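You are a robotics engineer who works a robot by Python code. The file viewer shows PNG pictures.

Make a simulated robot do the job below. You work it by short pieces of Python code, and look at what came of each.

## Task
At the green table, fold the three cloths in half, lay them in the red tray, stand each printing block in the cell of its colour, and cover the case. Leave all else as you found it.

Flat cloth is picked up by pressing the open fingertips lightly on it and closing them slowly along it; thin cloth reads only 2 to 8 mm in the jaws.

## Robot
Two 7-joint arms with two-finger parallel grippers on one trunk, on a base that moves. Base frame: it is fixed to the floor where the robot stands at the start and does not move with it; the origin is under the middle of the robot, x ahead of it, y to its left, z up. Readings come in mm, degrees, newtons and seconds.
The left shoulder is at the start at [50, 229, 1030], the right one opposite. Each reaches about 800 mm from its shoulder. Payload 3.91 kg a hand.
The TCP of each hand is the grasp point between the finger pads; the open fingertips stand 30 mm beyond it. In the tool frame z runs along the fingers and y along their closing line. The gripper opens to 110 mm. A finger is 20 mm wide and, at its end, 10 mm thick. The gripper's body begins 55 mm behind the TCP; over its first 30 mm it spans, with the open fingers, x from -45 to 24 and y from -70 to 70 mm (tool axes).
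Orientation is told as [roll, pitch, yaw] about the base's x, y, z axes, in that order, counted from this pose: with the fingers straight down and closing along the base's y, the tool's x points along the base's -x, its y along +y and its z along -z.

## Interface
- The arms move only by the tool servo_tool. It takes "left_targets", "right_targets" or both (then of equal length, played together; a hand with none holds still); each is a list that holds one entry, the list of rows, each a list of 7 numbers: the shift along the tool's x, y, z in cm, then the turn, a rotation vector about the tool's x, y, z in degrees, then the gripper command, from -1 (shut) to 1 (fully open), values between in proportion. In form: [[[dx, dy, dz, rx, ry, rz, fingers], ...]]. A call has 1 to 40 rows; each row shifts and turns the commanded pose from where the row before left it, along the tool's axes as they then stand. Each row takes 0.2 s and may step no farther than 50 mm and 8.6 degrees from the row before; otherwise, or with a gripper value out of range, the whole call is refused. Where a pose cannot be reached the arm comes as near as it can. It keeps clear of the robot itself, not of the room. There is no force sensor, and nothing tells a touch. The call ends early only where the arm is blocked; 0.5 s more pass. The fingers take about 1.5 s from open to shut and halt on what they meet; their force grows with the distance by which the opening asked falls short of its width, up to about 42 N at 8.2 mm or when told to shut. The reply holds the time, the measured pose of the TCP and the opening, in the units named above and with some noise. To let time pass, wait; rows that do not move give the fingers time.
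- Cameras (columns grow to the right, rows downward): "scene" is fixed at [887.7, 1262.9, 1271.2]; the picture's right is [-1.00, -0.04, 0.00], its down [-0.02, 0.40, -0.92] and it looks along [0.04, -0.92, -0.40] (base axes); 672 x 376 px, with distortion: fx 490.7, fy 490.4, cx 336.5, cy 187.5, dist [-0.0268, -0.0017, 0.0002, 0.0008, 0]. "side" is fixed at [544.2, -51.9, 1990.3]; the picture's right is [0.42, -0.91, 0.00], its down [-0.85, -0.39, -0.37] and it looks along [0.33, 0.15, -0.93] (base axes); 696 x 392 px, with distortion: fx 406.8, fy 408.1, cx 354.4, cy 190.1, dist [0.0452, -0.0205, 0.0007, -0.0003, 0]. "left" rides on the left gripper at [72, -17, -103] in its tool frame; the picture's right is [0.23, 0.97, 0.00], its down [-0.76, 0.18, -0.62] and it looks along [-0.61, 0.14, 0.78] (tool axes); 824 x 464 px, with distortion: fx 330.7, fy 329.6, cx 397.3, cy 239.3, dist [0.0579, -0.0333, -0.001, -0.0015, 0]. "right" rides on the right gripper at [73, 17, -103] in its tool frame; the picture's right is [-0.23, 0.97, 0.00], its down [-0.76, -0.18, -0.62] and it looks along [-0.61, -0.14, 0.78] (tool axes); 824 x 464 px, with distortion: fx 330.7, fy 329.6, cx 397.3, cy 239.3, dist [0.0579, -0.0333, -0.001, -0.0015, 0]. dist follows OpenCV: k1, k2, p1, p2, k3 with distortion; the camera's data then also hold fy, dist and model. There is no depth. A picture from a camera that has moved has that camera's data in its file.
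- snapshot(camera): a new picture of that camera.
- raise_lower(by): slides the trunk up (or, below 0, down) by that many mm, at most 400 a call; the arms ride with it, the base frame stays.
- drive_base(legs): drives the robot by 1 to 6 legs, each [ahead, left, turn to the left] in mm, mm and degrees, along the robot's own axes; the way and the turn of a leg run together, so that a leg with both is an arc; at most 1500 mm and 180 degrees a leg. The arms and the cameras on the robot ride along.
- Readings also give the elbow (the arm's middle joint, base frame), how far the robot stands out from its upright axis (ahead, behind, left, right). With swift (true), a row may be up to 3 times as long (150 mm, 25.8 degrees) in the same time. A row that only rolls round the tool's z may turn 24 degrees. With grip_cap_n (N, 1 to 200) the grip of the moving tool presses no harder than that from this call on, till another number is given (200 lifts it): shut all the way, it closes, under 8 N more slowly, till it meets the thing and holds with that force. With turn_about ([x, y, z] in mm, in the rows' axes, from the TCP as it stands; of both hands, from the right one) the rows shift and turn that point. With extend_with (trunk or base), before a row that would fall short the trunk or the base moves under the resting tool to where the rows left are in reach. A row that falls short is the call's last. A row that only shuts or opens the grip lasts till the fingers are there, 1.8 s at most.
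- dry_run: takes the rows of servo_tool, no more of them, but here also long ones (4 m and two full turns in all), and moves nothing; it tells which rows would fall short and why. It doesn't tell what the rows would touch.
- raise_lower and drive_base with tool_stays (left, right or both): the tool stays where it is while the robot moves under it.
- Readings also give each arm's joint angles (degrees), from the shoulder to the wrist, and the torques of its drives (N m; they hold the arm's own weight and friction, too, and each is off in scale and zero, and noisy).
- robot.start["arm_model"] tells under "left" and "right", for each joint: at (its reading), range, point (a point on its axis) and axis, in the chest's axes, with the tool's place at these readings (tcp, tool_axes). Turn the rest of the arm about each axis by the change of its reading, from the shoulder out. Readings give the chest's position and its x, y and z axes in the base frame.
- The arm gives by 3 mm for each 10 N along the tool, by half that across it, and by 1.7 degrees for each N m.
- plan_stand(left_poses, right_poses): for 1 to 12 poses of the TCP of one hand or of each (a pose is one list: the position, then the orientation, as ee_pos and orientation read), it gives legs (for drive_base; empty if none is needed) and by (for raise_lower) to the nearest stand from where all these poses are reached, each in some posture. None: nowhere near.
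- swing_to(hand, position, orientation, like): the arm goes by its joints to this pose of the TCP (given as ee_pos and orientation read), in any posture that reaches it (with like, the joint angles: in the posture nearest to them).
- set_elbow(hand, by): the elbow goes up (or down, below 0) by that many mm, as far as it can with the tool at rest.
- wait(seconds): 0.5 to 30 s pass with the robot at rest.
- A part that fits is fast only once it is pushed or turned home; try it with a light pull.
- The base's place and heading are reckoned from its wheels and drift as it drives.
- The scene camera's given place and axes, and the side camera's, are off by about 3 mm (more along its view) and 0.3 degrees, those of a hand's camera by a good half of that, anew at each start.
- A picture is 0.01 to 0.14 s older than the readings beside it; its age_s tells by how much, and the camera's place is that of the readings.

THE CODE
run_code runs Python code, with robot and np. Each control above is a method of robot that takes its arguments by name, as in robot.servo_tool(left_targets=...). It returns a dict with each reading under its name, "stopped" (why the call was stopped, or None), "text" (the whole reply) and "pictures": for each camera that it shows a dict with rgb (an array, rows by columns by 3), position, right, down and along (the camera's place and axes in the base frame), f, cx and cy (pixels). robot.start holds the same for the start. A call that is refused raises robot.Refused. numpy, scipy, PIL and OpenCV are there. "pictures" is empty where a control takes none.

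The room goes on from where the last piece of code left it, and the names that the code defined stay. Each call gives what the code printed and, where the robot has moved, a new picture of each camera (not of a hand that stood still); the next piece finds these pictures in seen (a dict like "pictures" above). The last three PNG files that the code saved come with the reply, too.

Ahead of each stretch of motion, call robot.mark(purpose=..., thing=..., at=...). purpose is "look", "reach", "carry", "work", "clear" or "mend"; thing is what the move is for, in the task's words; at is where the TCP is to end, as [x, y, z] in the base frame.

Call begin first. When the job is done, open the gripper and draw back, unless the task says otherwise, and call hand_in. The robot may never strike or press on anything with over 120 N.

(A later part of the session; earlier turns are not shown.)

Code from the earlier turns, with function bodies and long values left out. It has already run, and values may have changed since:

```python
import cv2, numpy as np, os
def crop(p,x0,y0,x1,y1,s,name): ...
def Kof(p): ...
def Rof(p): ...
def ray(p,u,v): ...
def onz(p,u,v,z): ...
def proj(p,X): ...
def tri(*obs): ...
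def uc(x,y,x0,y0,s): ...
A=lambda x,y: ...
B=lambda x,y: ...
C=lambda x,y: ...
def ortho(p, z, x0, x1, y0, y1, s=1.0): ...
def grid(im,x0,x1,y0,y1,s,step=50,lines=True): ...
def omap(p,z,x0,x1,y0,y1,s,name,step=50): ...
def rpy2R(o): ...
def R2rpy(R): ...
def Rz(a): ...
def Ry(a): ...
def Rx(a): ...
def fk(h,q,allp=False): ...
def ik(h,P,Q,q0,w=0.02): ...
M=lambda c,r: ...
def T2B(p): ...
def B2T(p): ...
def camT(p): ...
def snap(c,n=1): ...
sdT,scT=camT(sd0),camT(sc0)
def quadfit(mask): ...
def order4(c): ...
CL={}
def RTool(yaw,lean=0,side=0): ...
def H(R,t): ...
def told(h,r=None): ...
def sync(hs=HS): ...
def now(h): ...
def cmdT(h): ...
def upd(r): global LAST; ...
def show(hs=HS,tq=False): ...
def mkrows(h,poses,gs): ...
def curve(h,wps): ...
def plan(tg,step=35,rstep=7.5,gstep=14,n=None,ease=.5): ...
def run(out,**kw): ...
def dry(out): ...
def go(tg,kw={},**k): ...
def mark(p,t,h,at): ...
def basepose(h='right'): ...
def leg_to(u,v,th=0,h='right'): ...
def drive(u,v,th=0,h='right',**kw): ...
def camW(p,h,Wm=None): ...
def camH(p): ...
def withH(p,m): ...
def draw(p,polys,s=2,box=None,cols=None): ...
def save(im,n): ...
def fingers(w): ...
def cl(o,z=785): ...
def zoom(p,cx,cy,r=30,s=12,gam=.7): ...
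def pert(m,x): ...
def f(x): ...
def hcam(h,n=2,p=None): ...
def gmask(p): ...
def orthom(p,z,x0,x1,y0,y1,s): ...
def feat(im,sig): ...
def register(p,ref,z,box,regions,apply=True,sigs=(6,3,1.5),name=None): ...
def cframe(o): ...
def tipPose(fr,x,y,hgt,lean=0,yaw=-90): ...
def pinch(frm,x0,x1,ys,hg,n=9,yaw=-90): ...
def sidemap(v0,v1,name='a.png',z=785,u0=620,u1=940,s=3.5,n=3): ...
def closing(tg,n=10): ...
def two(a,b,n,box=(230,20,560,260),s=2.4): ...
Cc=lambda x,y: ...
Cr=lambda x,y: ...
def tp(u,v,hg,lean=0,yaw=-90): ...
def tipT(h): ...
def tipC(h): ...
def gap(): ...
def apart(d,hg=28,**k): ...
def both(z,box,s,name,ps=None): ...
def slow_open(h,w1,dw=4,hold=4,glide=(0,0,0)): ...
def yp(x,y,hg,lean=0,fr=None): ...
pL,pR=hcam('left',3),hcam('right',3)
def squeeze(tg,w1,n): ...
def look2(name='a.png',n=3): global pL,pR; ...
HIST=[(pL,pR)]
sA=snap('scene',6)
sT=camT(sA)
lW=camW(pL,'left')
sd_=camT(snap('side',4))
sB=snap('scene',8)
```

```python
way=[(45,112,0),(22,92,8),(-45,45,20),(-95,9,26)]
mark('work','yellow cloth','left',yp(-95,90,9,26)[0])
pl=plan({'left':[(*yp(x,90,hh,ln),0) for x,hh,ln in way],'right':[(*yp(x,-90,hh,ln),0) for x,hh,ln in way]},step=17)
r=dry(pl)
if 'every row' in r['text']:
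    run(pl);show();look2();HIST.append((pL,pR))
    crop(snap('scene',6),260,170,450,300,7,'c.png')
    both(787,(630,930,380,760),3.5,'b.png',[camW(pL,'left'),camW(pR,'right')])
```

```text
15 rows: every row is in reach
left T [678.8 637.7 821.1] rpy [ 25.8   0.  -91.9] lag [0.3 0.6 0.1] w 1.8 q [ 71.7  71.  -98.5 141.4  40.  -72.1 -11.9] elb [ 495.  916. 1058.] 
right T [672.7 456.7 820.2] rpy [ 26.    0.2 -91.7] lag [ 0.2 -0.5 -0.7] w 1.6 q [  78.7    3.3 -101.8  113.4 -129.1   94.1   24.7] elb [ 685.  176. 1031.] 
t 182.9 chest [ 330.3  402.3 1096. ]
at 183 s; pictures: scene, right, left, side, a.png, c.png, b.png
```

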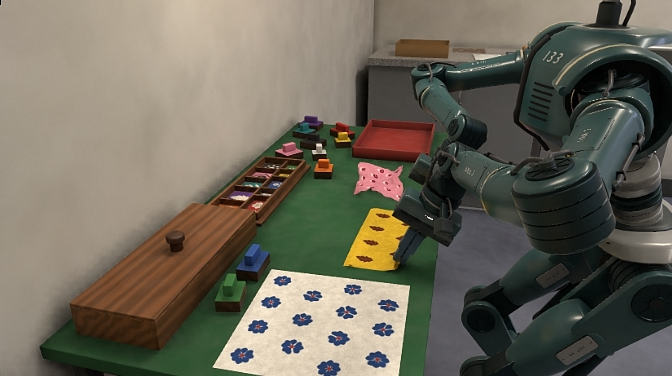

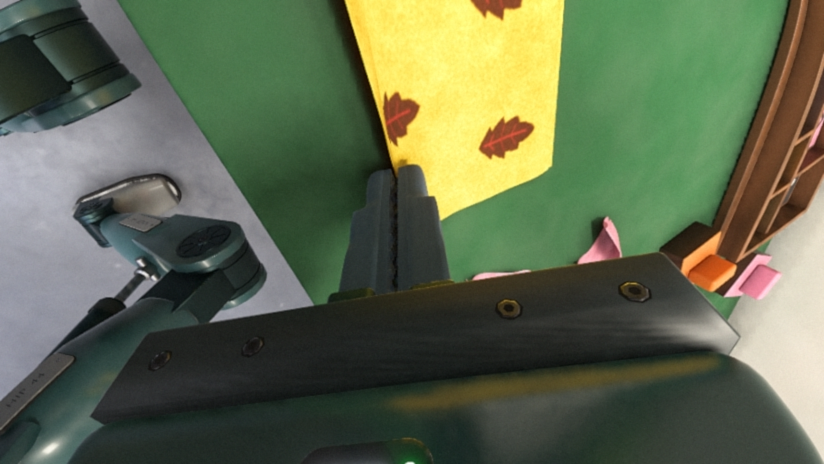

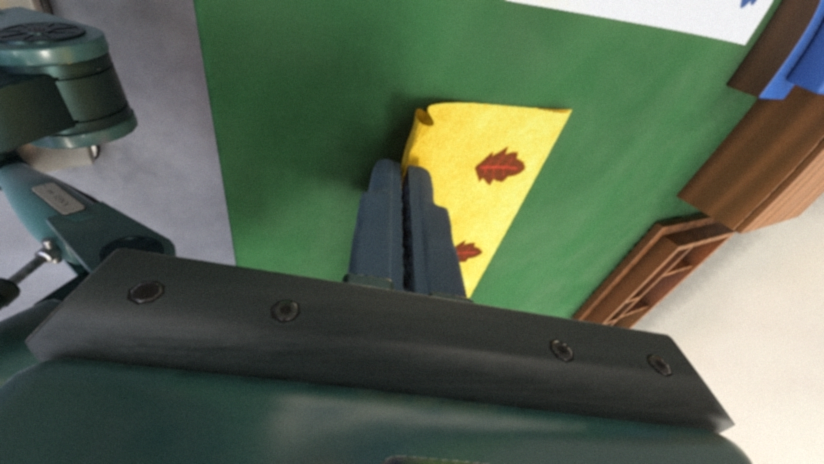

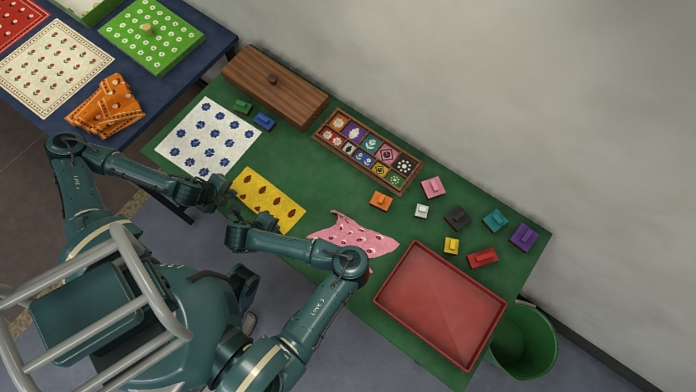

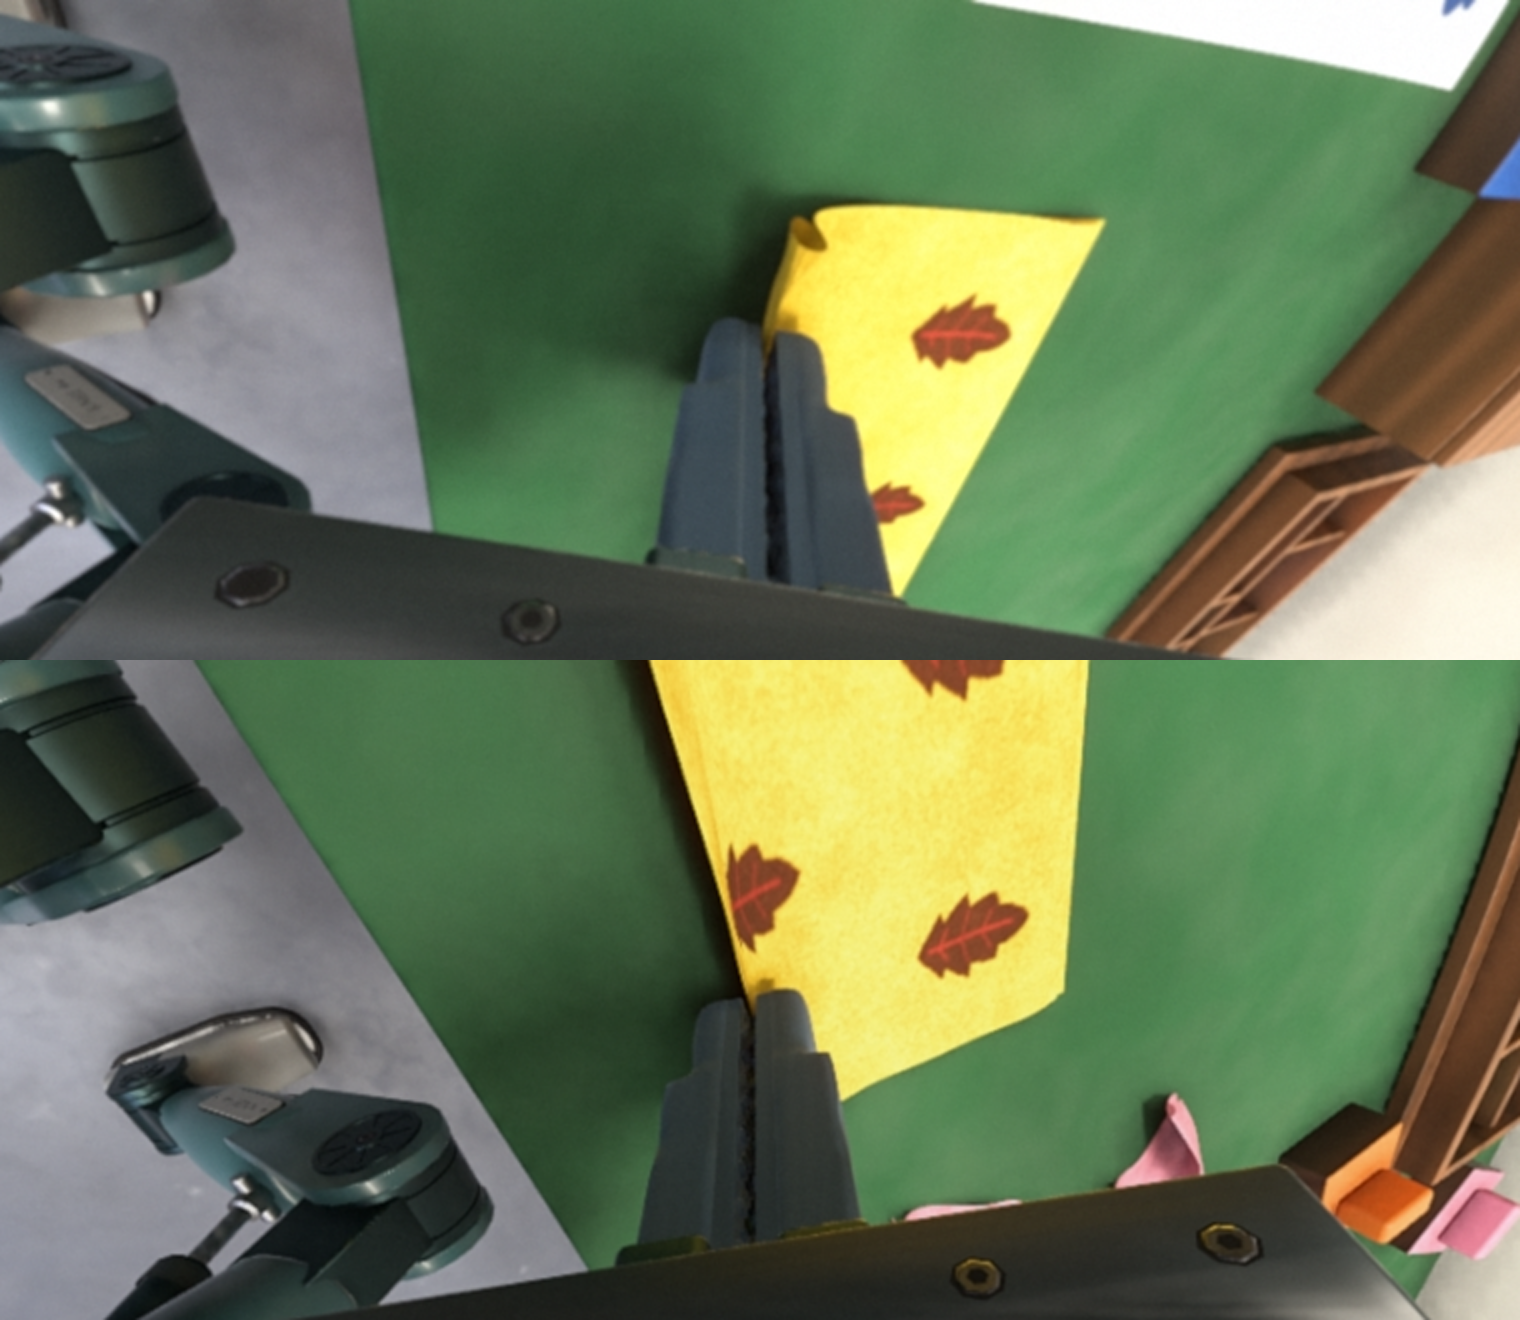

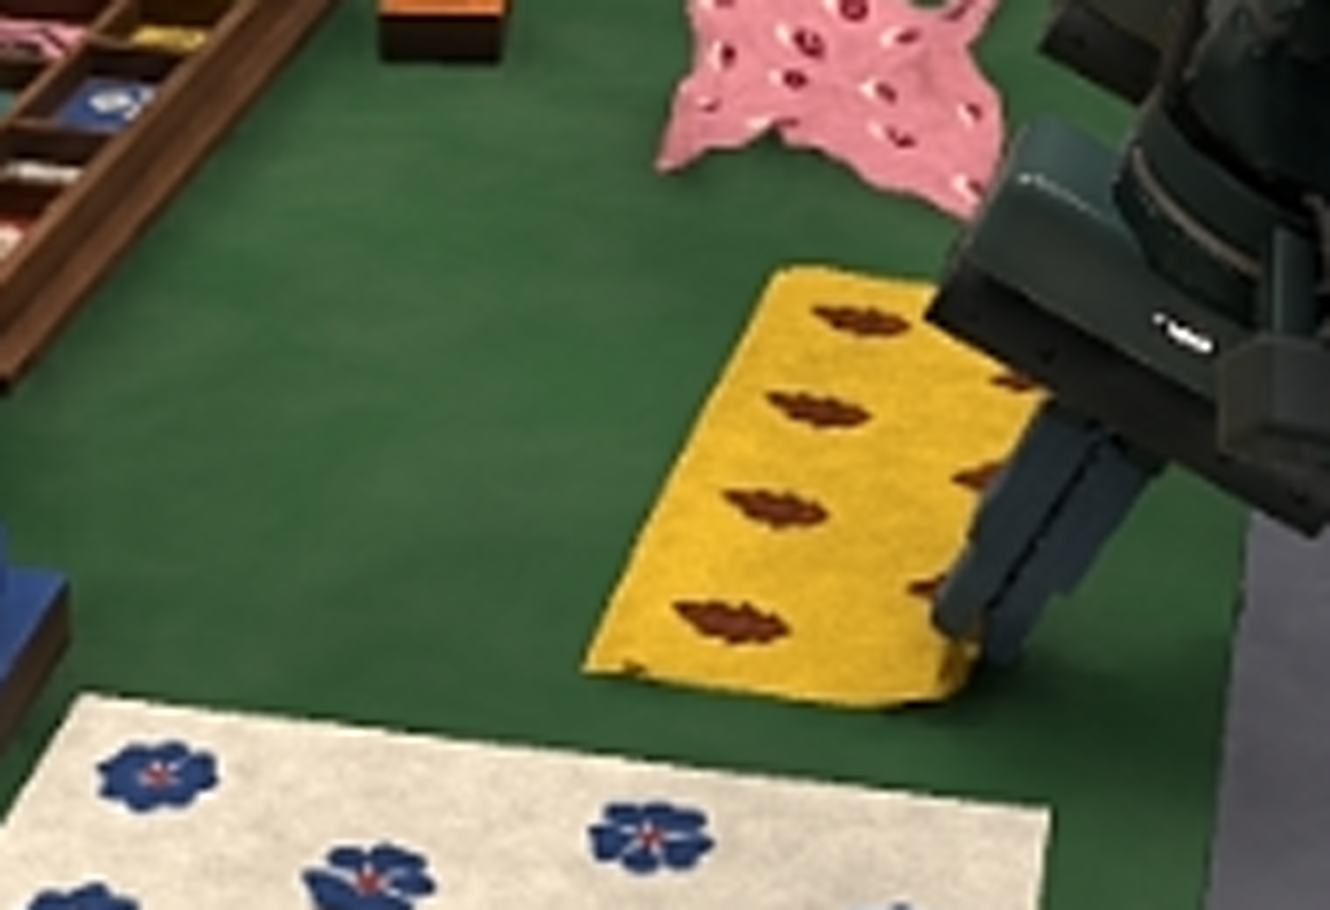

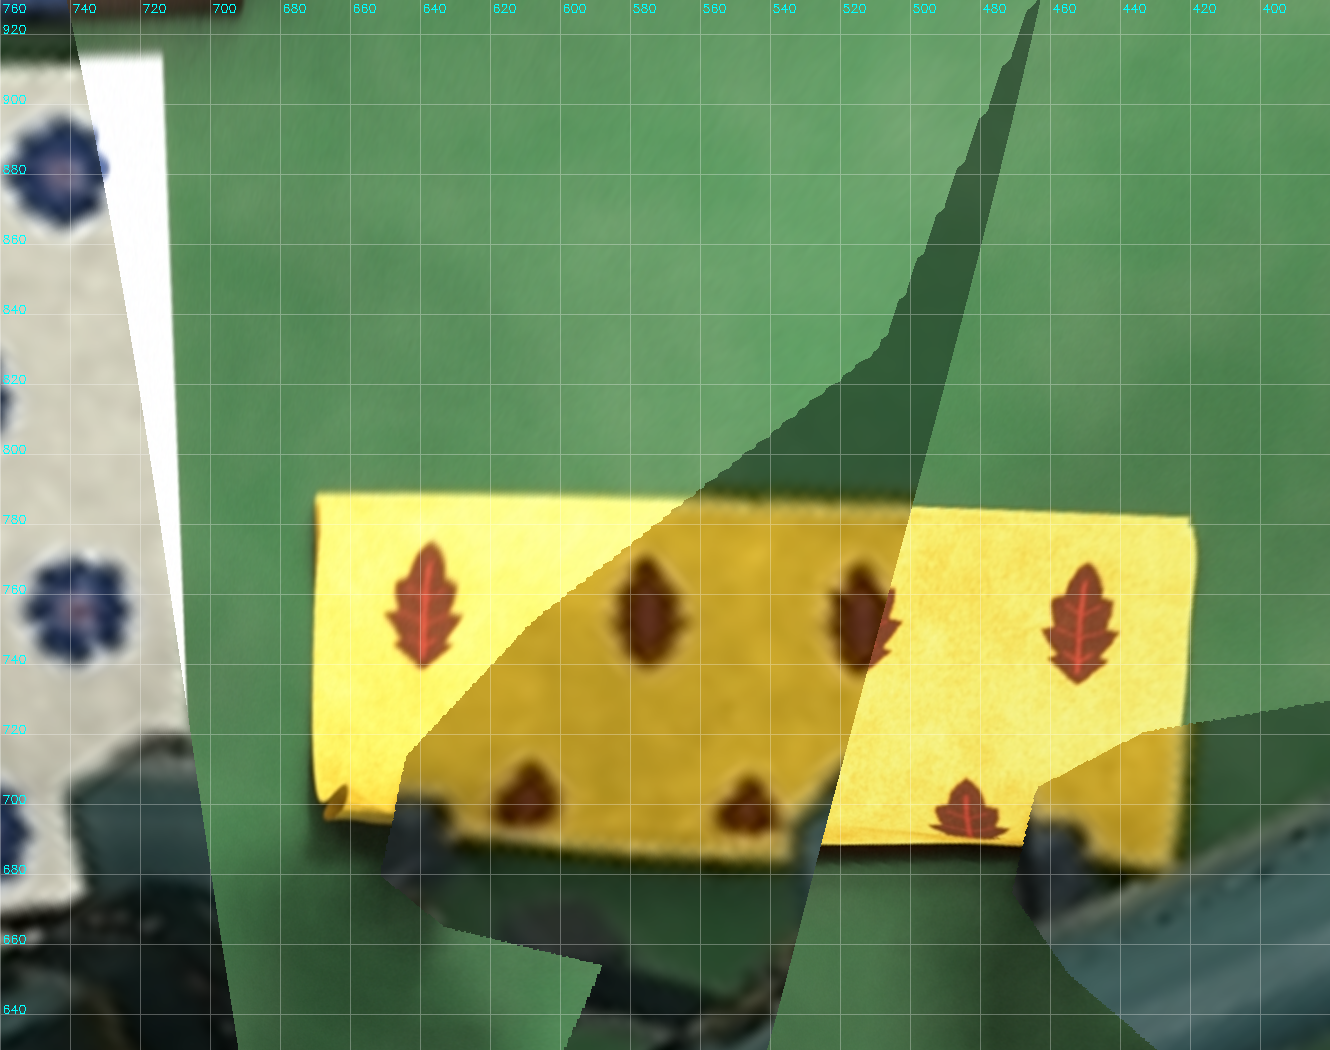

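```python
mark('clear','yellow cloth','left',yp(-95,90,60,20)[0])
way=[(-95,10.5,26,7),(-95,13,26,14),(-102,32,24,22),(-70,75,10,45)]
pl=plan({'left':[(*yp(x,90,hh,ln),g) for x,hh,ln,g in way],'right':[(*yp(x,-90,hh,ln),g) for x,hh,ln,g in way]},step=25,gstep=7)
run(pl);show();look2();HIST.append((pL,pR))
crop(snap('scene',6),260,170,450,300,7,'c.png')
both(787,(630,930,380,760),3.5,'b.png',[camW(pL,'left'),camW(pR,'right')])
```

```text
left T [712.1 637.  890.5] rpy [ 10.    0.  -91.8] lag [0.7 1.  0.9] w 45.3 q [ 86.6  64.6 -90.5 129.1  77.6 -83.7 -26.4] elb [ 533.  901. 1089.] 
right T [705.7 455.3 889.4] rpy [ 10.    0.  -91.6] lag [ 0.2 -0.8 -0.1] w 44.9 q [  83.     7.   -87.   104.1 -106.2   95.2    7.9] elb [ 689.  157. 1059.] 
t 185.7 chest [ 330.2  402.3 1095.8]
at 186 s; pictures: scene, right, left, side, a.png, c.png, b.png
```

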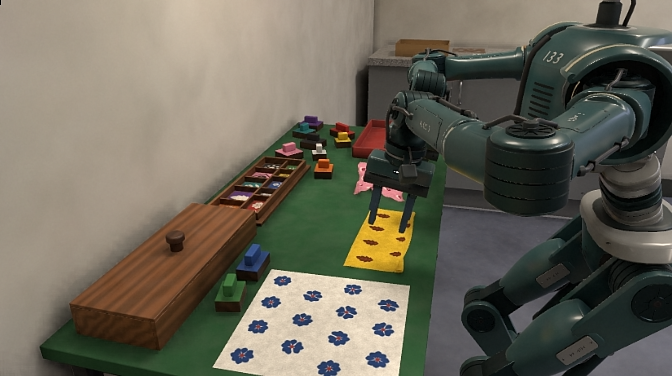

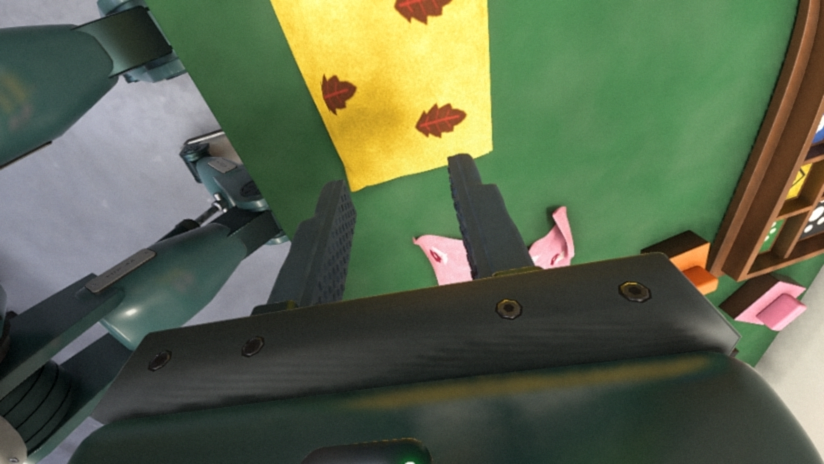

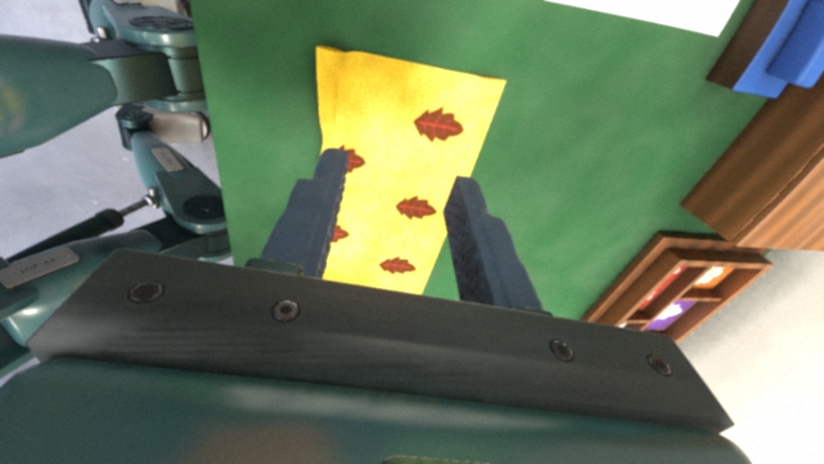

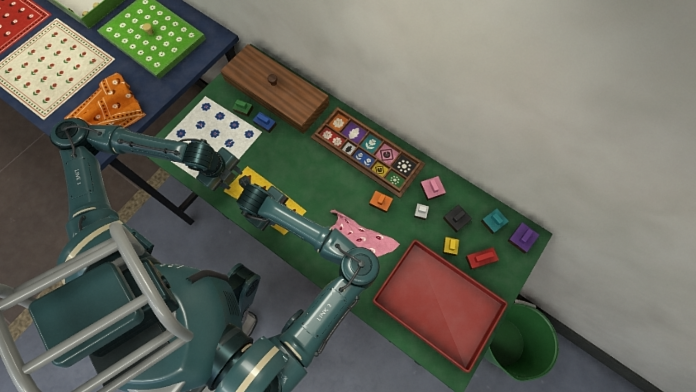

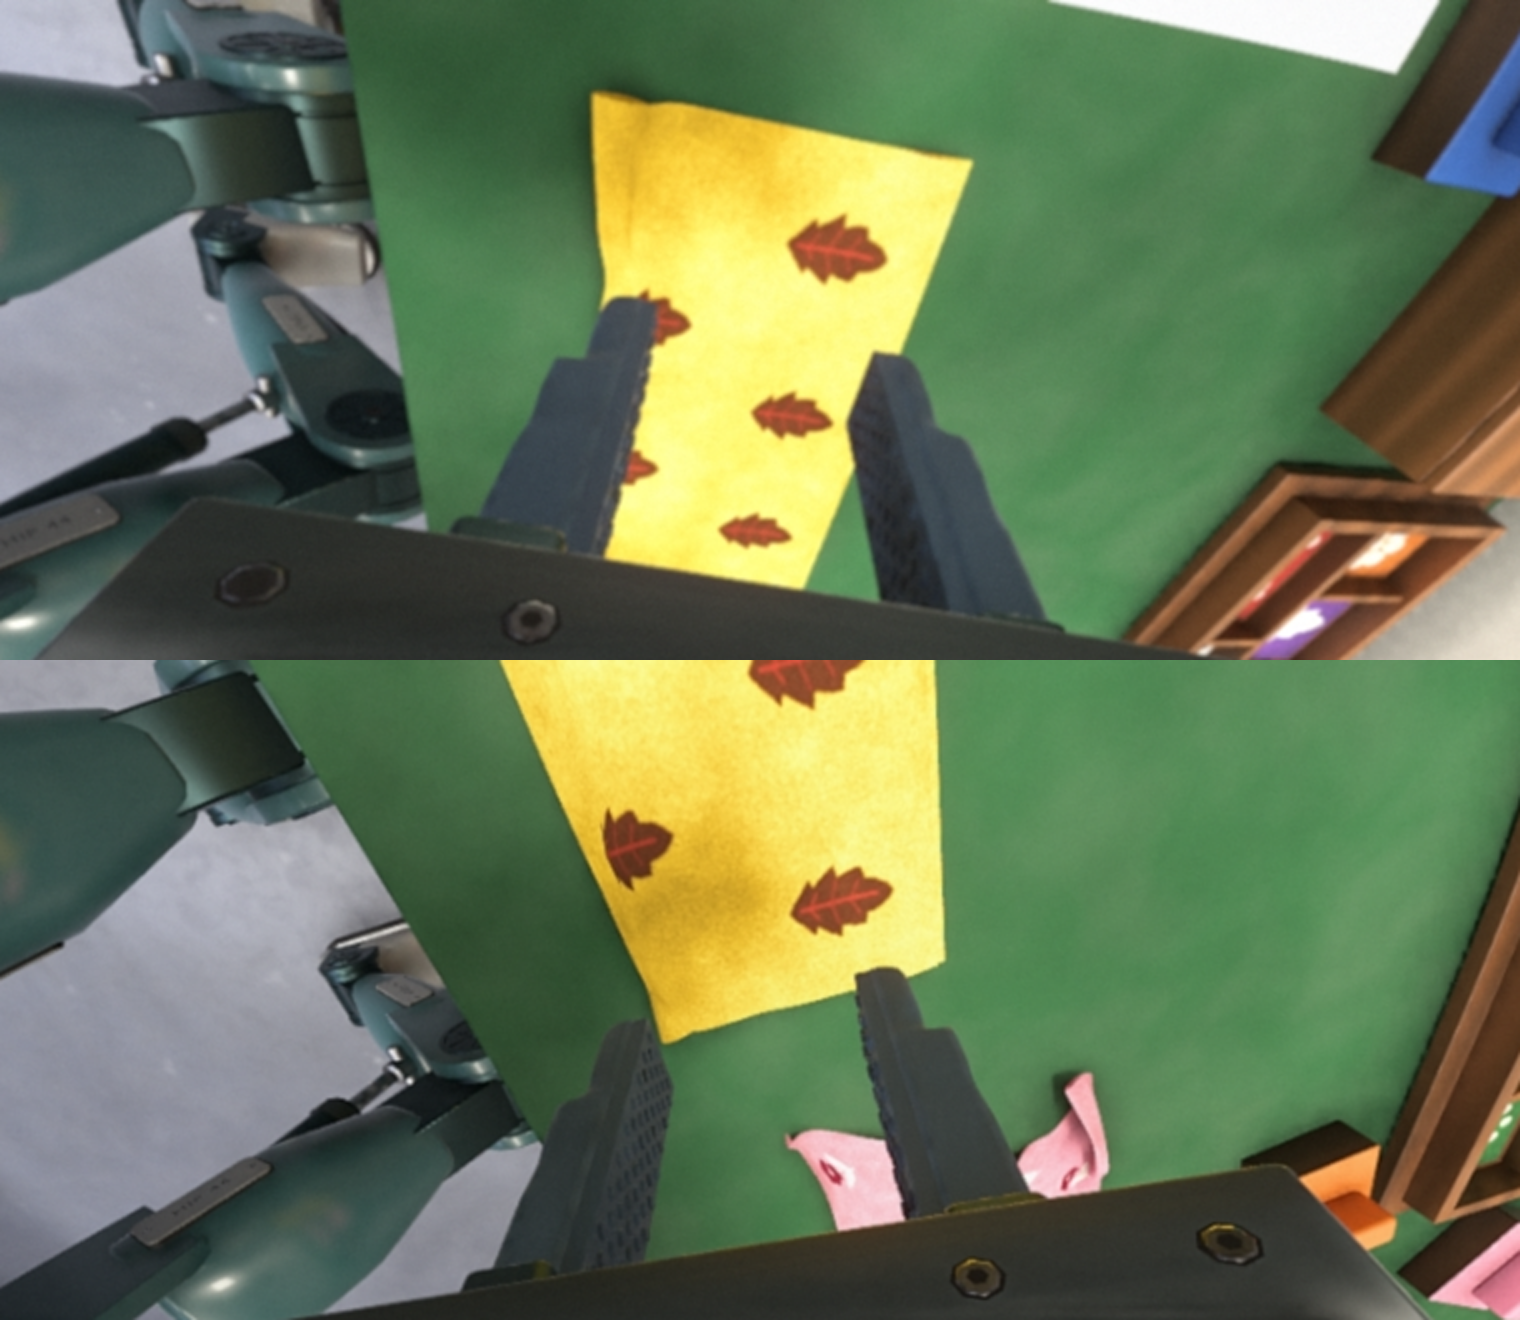

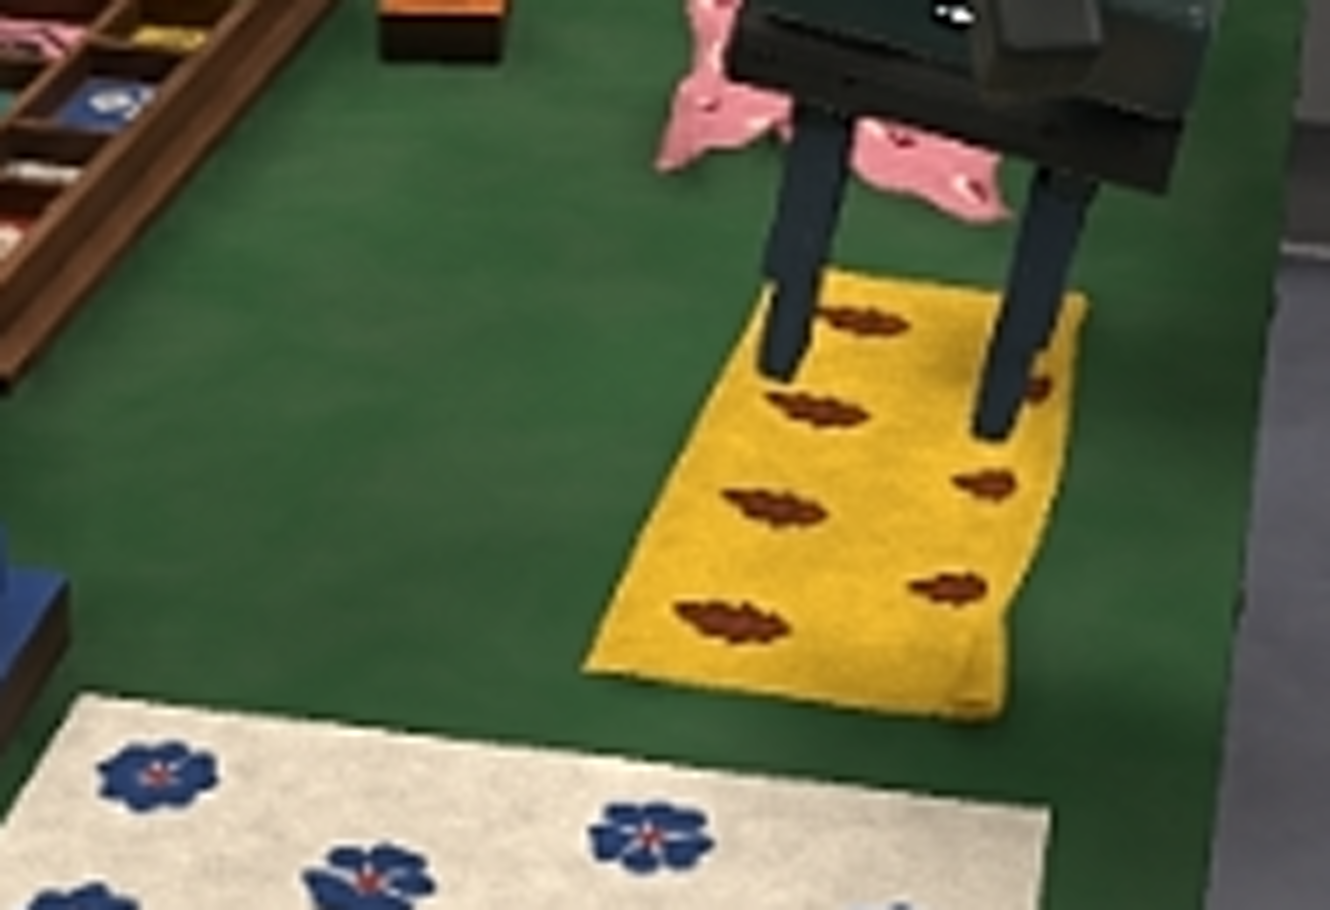

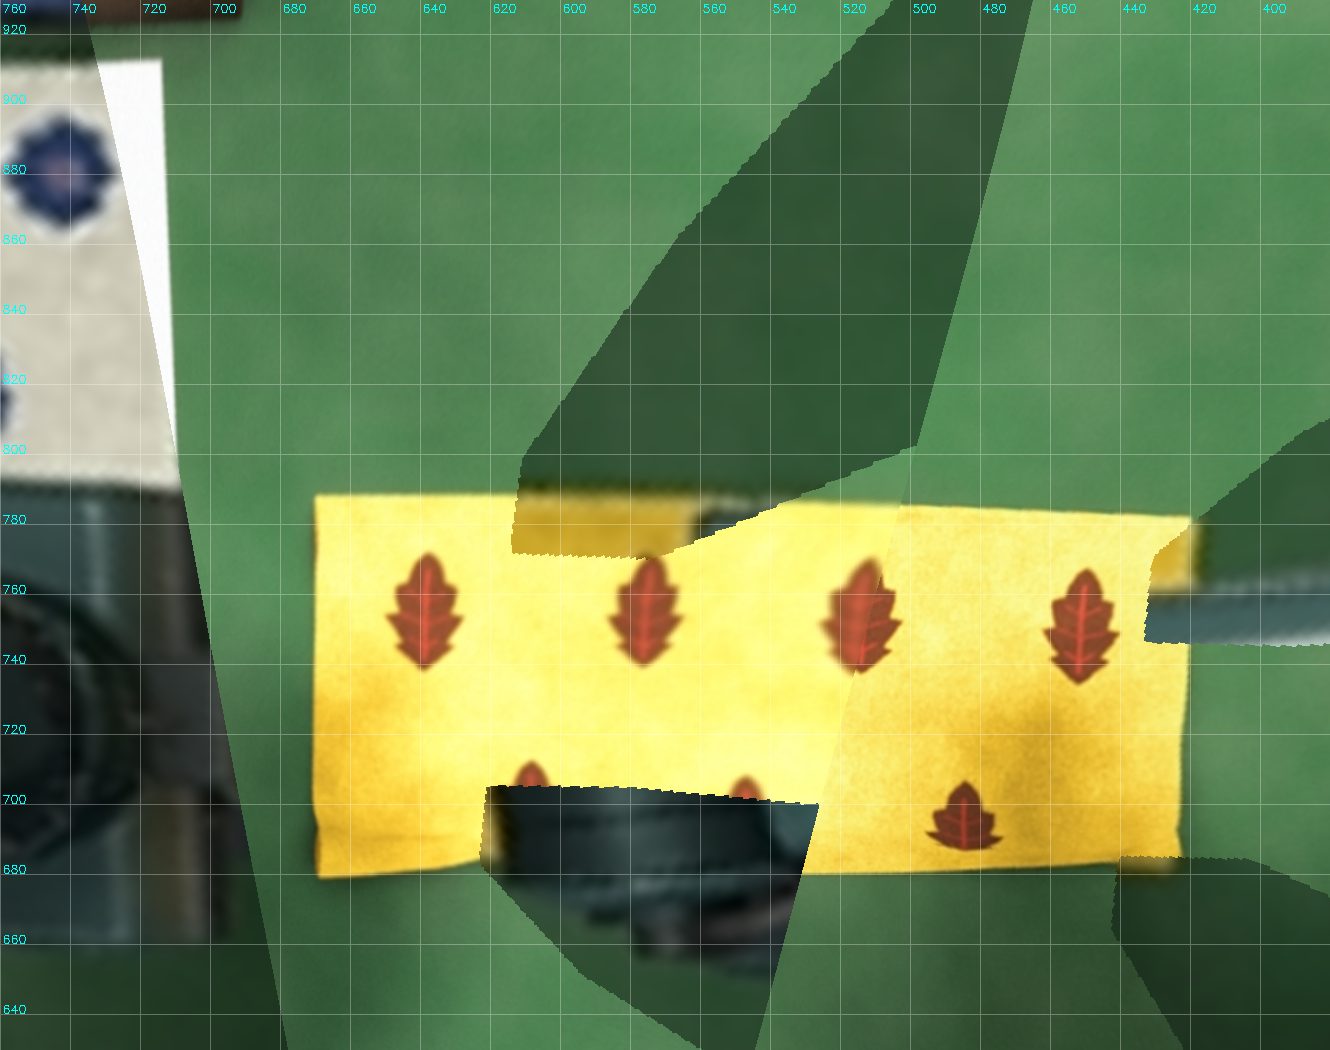

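```python
FW=cframe(CL['white']);print(FW)
def wp_(x,y,hg,lean=0): return tipPose(FW,x,y,hg,lean,-90)
mark('reach','white cloth','left',wp_(0,90,2)[0])
drive(330,672)
pL,pR=hcam('left',3),hcam('right',3)
for p,nm in ((pL,'a.png'),(pR,'b.png')): register(p,sdT,785,(600,950,640,1030),[(640,918,695,985)],apply=True,name=nm)
show()
```

```text
(array([783.3, 834.3]), 2.108761787414551)
leg [  0.3 269.7  -0.2] -> [330.3 669.6   0.2]
left shift [-1.1  3.2 -0.6] turn -0.16 rms 10.0 n 12298
right shift [-0.2  3.4  1.4] turn 0.13 rms 14.1 n 6689
left T [713.1 907.5 889.6] rpy [ 10.    0.1 -92. ] lag [0. 0. 0.] w 45.3 q [ 86.5  64.7 -90.5 129.1  77.6 -83.6 -26.4] elb [ 535. 1171. 1088.] 
right T [705.1 725.8 890.4] rpy [ 10.   -0.1 -91.6] lag [0. 0. 0.] w 44.9 q [  83.     7.   -87.1  104.1 -106.2   95.2    7.9] elb [ 690.  427. 1060.] 
t 188.7 chest [ 330.3  672.2 1097.1]
at 189 s; pictures: scene, right, left, side, a.png, b.png
```

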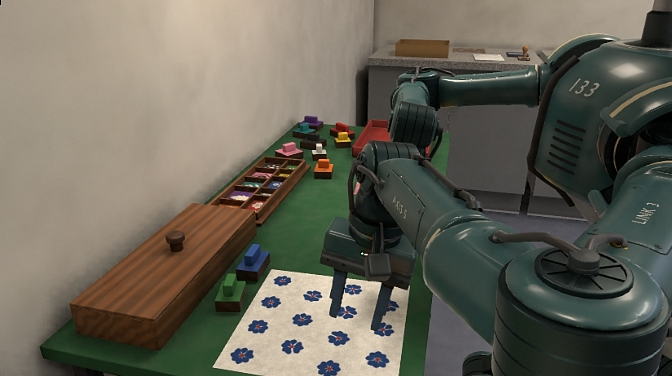

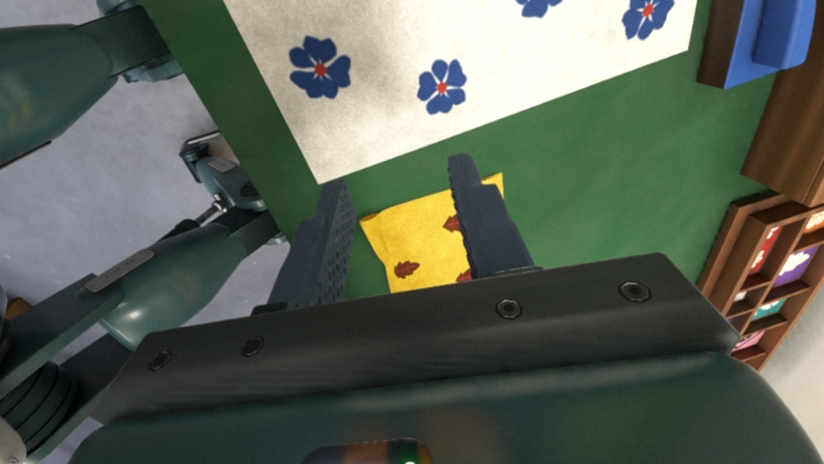

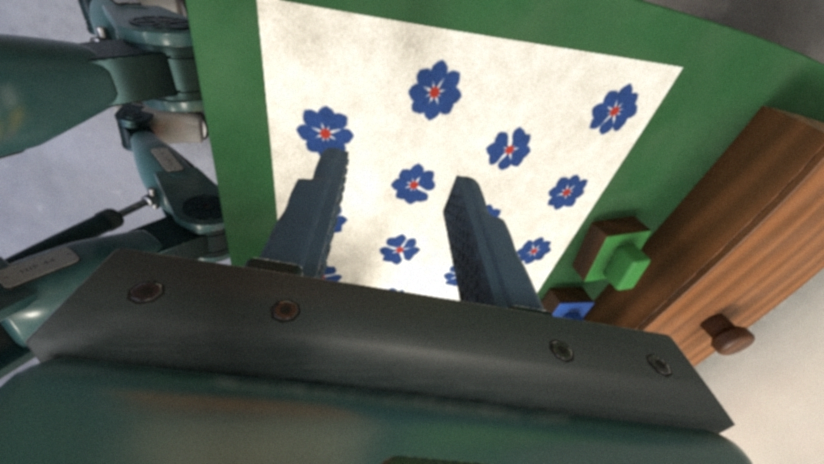

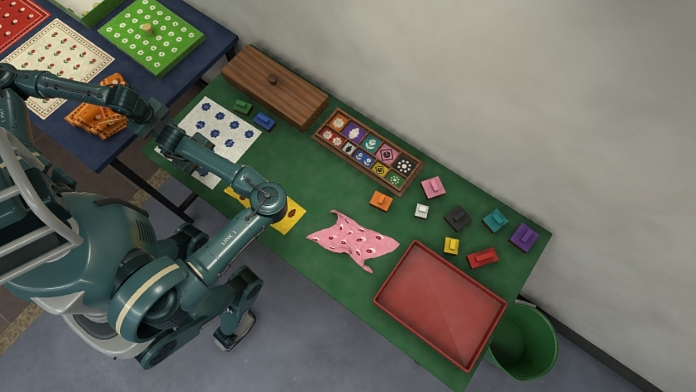

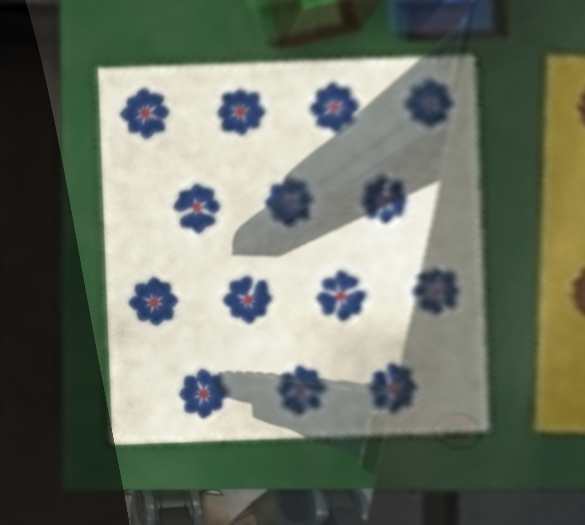

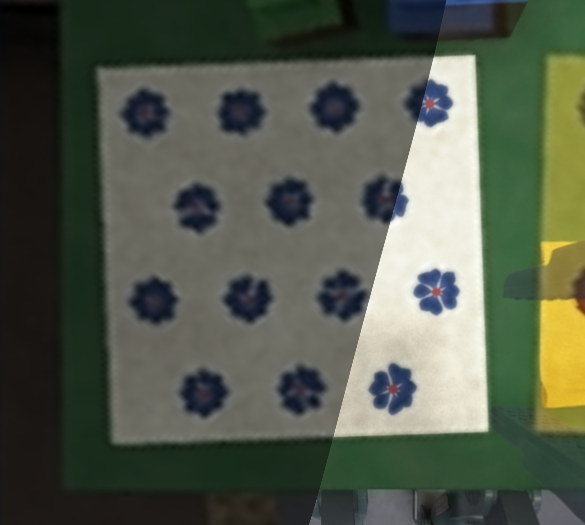

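```python
pl=plan({'left':[(*wp_(0,90,30),60),(*wp_(0,90,7),60)],'right':[(*wp_(0,-90,30),60),(*wp_(0,-90,7),60)]},step=22)
r=dry(pl);run(pl)
go({'left':[(*wp_(0,90,0.3),60)],'right':[(*wp_(0,-90,1),60)]},step=5);show()
look2();HIST.append((pL,pR))
for p in (pL,pR): register(p,sdT,785,(600,950,640,1030),[(640,918,695,985)],apply=False)
```

```text
7 rows: every row is in reach
left T [779.4 924.9 817.7] rpy [  0.4  -0.2 -87.8] lag [-0.6  0.7  2.4] w 59.3 q [ 79.   54.7 -92.3 104.1  80.8 -80.3 -37.1] elb [ 576. 1142. 1059.] 
right T [786.6 744.8 818. ] rpy [  0.1  -0.2 -87.9] lag [0.  0.4 2. ] w 59.8 q [  77.     0.4  -89.2   73.4 -102.8   87.1  -18.4] elb [ 684.  464. 1028.] 
t 191.5 chest [ 329.7  672.6 1097.3]
left shift [ 0.7 -0.  -0. ] turn 0.15 rms 14.4 n 7080
right shift [ 1.3 -0.5 -0.5] turn 0.05 rms 30.1 n 8072
at 192 s; pictures: scene, right, left, side, a.png
```

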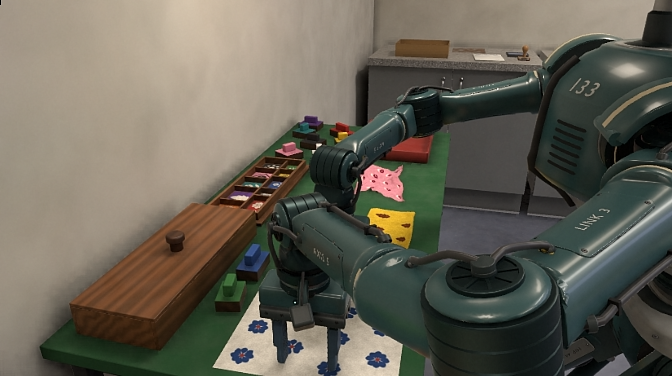

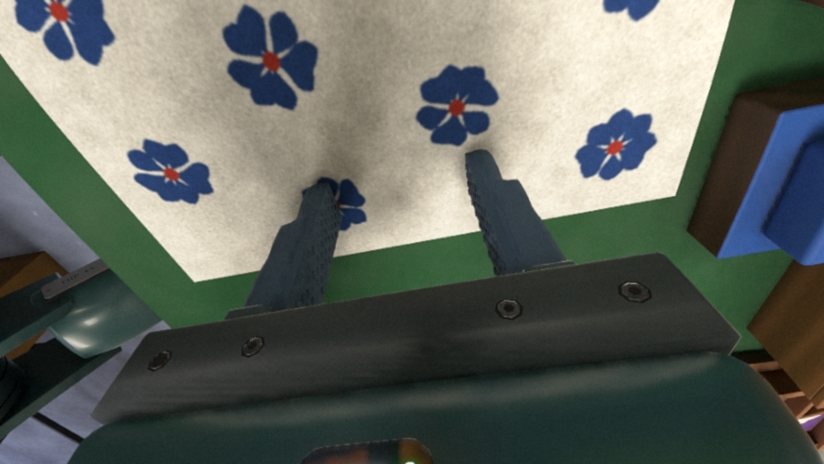

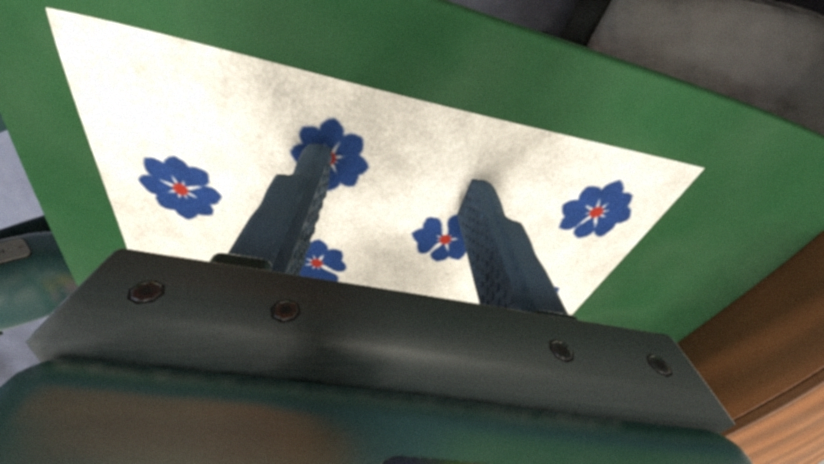

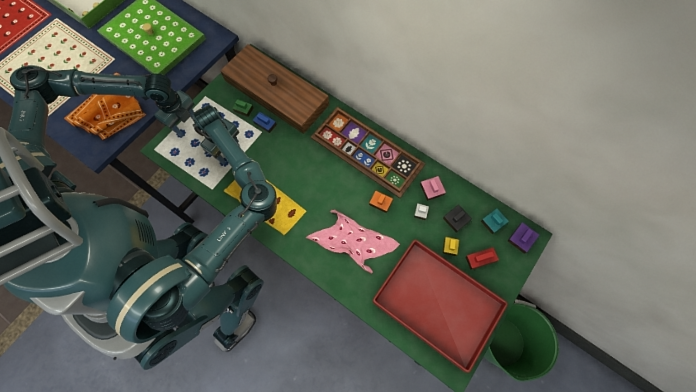

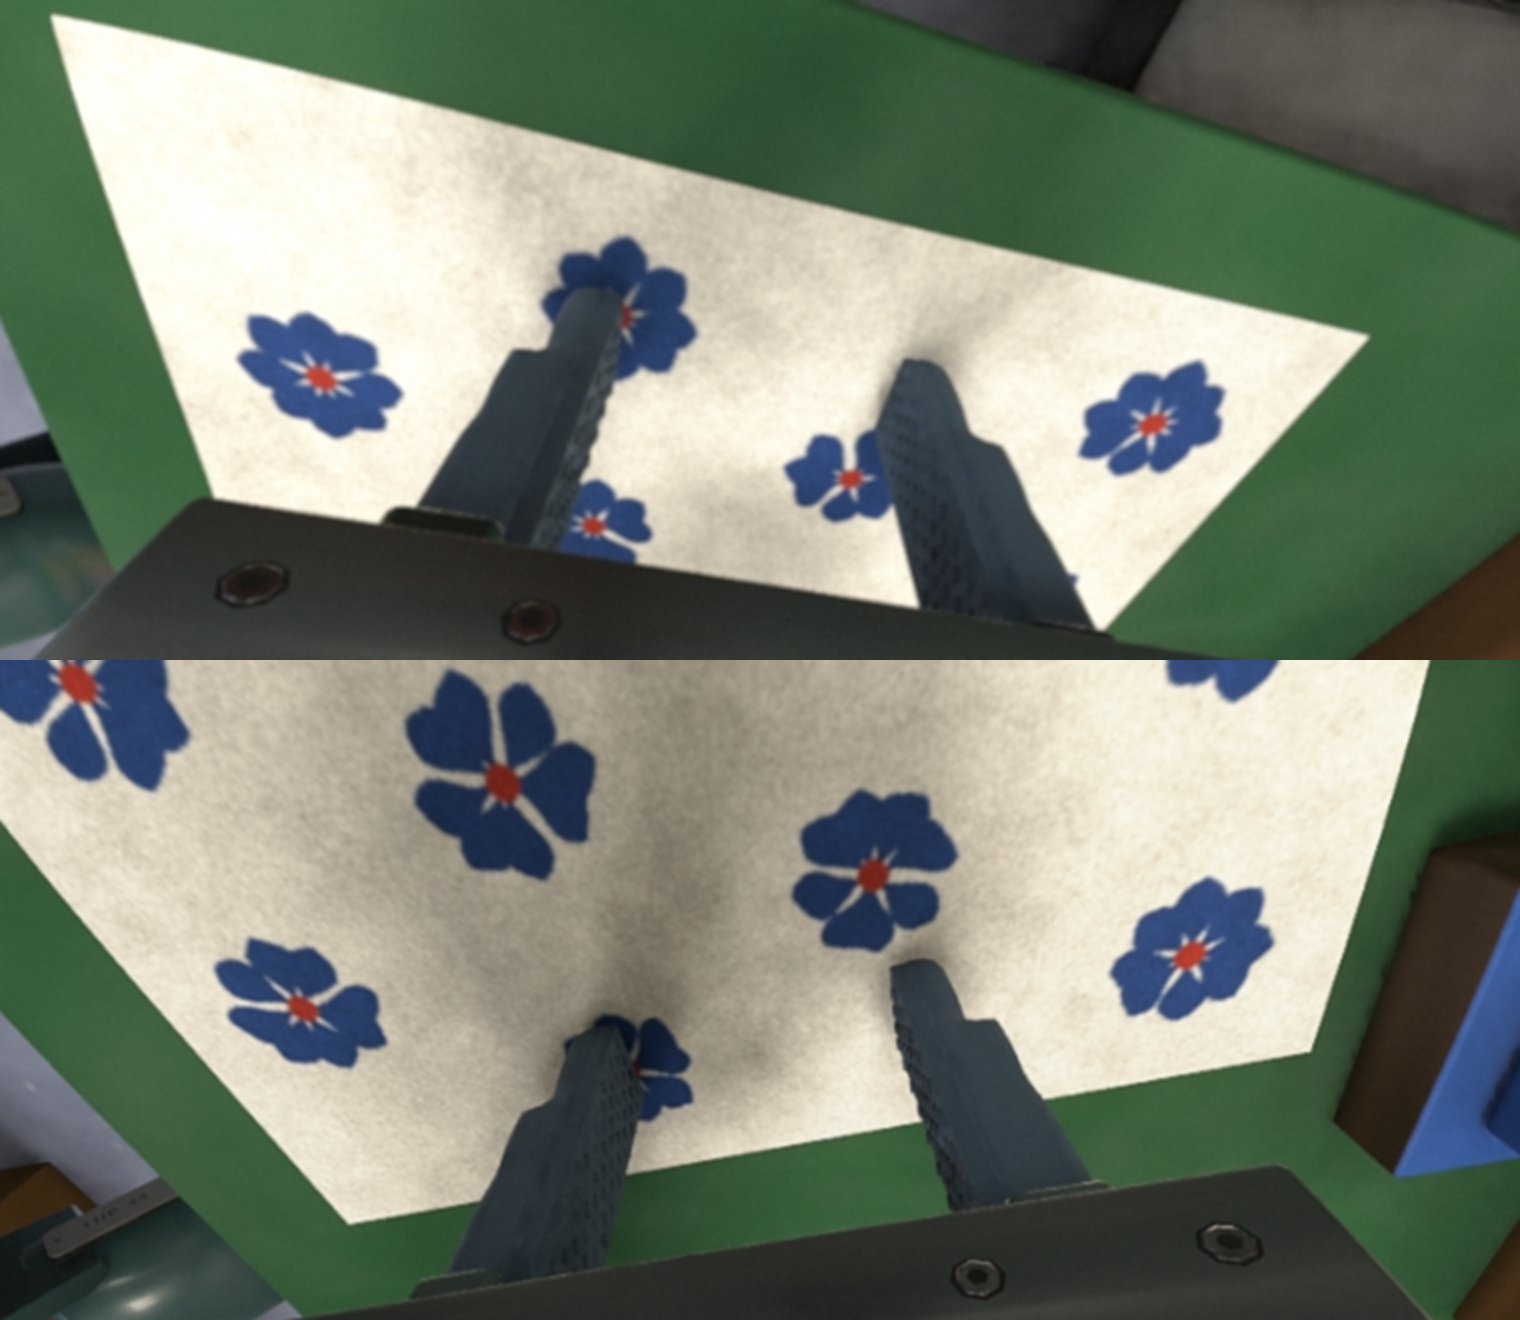

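```python
mark('work','white cloth','left',wp_(0,90,1)[0])
w0=(pL,pR)
squeeze({'left':wp_(0,90,0.2),'right':wp_(0,-90,0.8)},32,7)
w1=(hcam('left',3),hcam('right',3))
closing({'left':wp_(0,90,0.4),'right':wp_(0,-90,1.0)},8);show()
look2();w2=(pL,pR)
save(np.hstack([grid(ortho(camW(w[1],'right'),786,650,920,700,850,3.5),650,920,700,850,3.5,20) for w in (w0,w1,w2)]),'b.png')
```

```text
left T [780.  924.5 817.5] rpy [  0.5  -0.1 -87.9] lag [0.  0.3 2.1] w 1.6 q [ 79.8  54.6 -93.4 104.   81.1 -79.8 -37. ] elb [ 578. 1141. 1062.] 
right T [786.3 745.4 818.1] rpy [  0.2   0.2 -87.7] lag [-0.3  1.   2.1] w 1.6 q [  76.9    0.5  -89.2   73.7 -102.9   86.8  -18.6] elb [ 684.  463. 1028.] 
t 198.6 chest [ 329.8  672.5 1097.4]
at 199 s; pictures: scene, right, left, side, a.png, b.png
```

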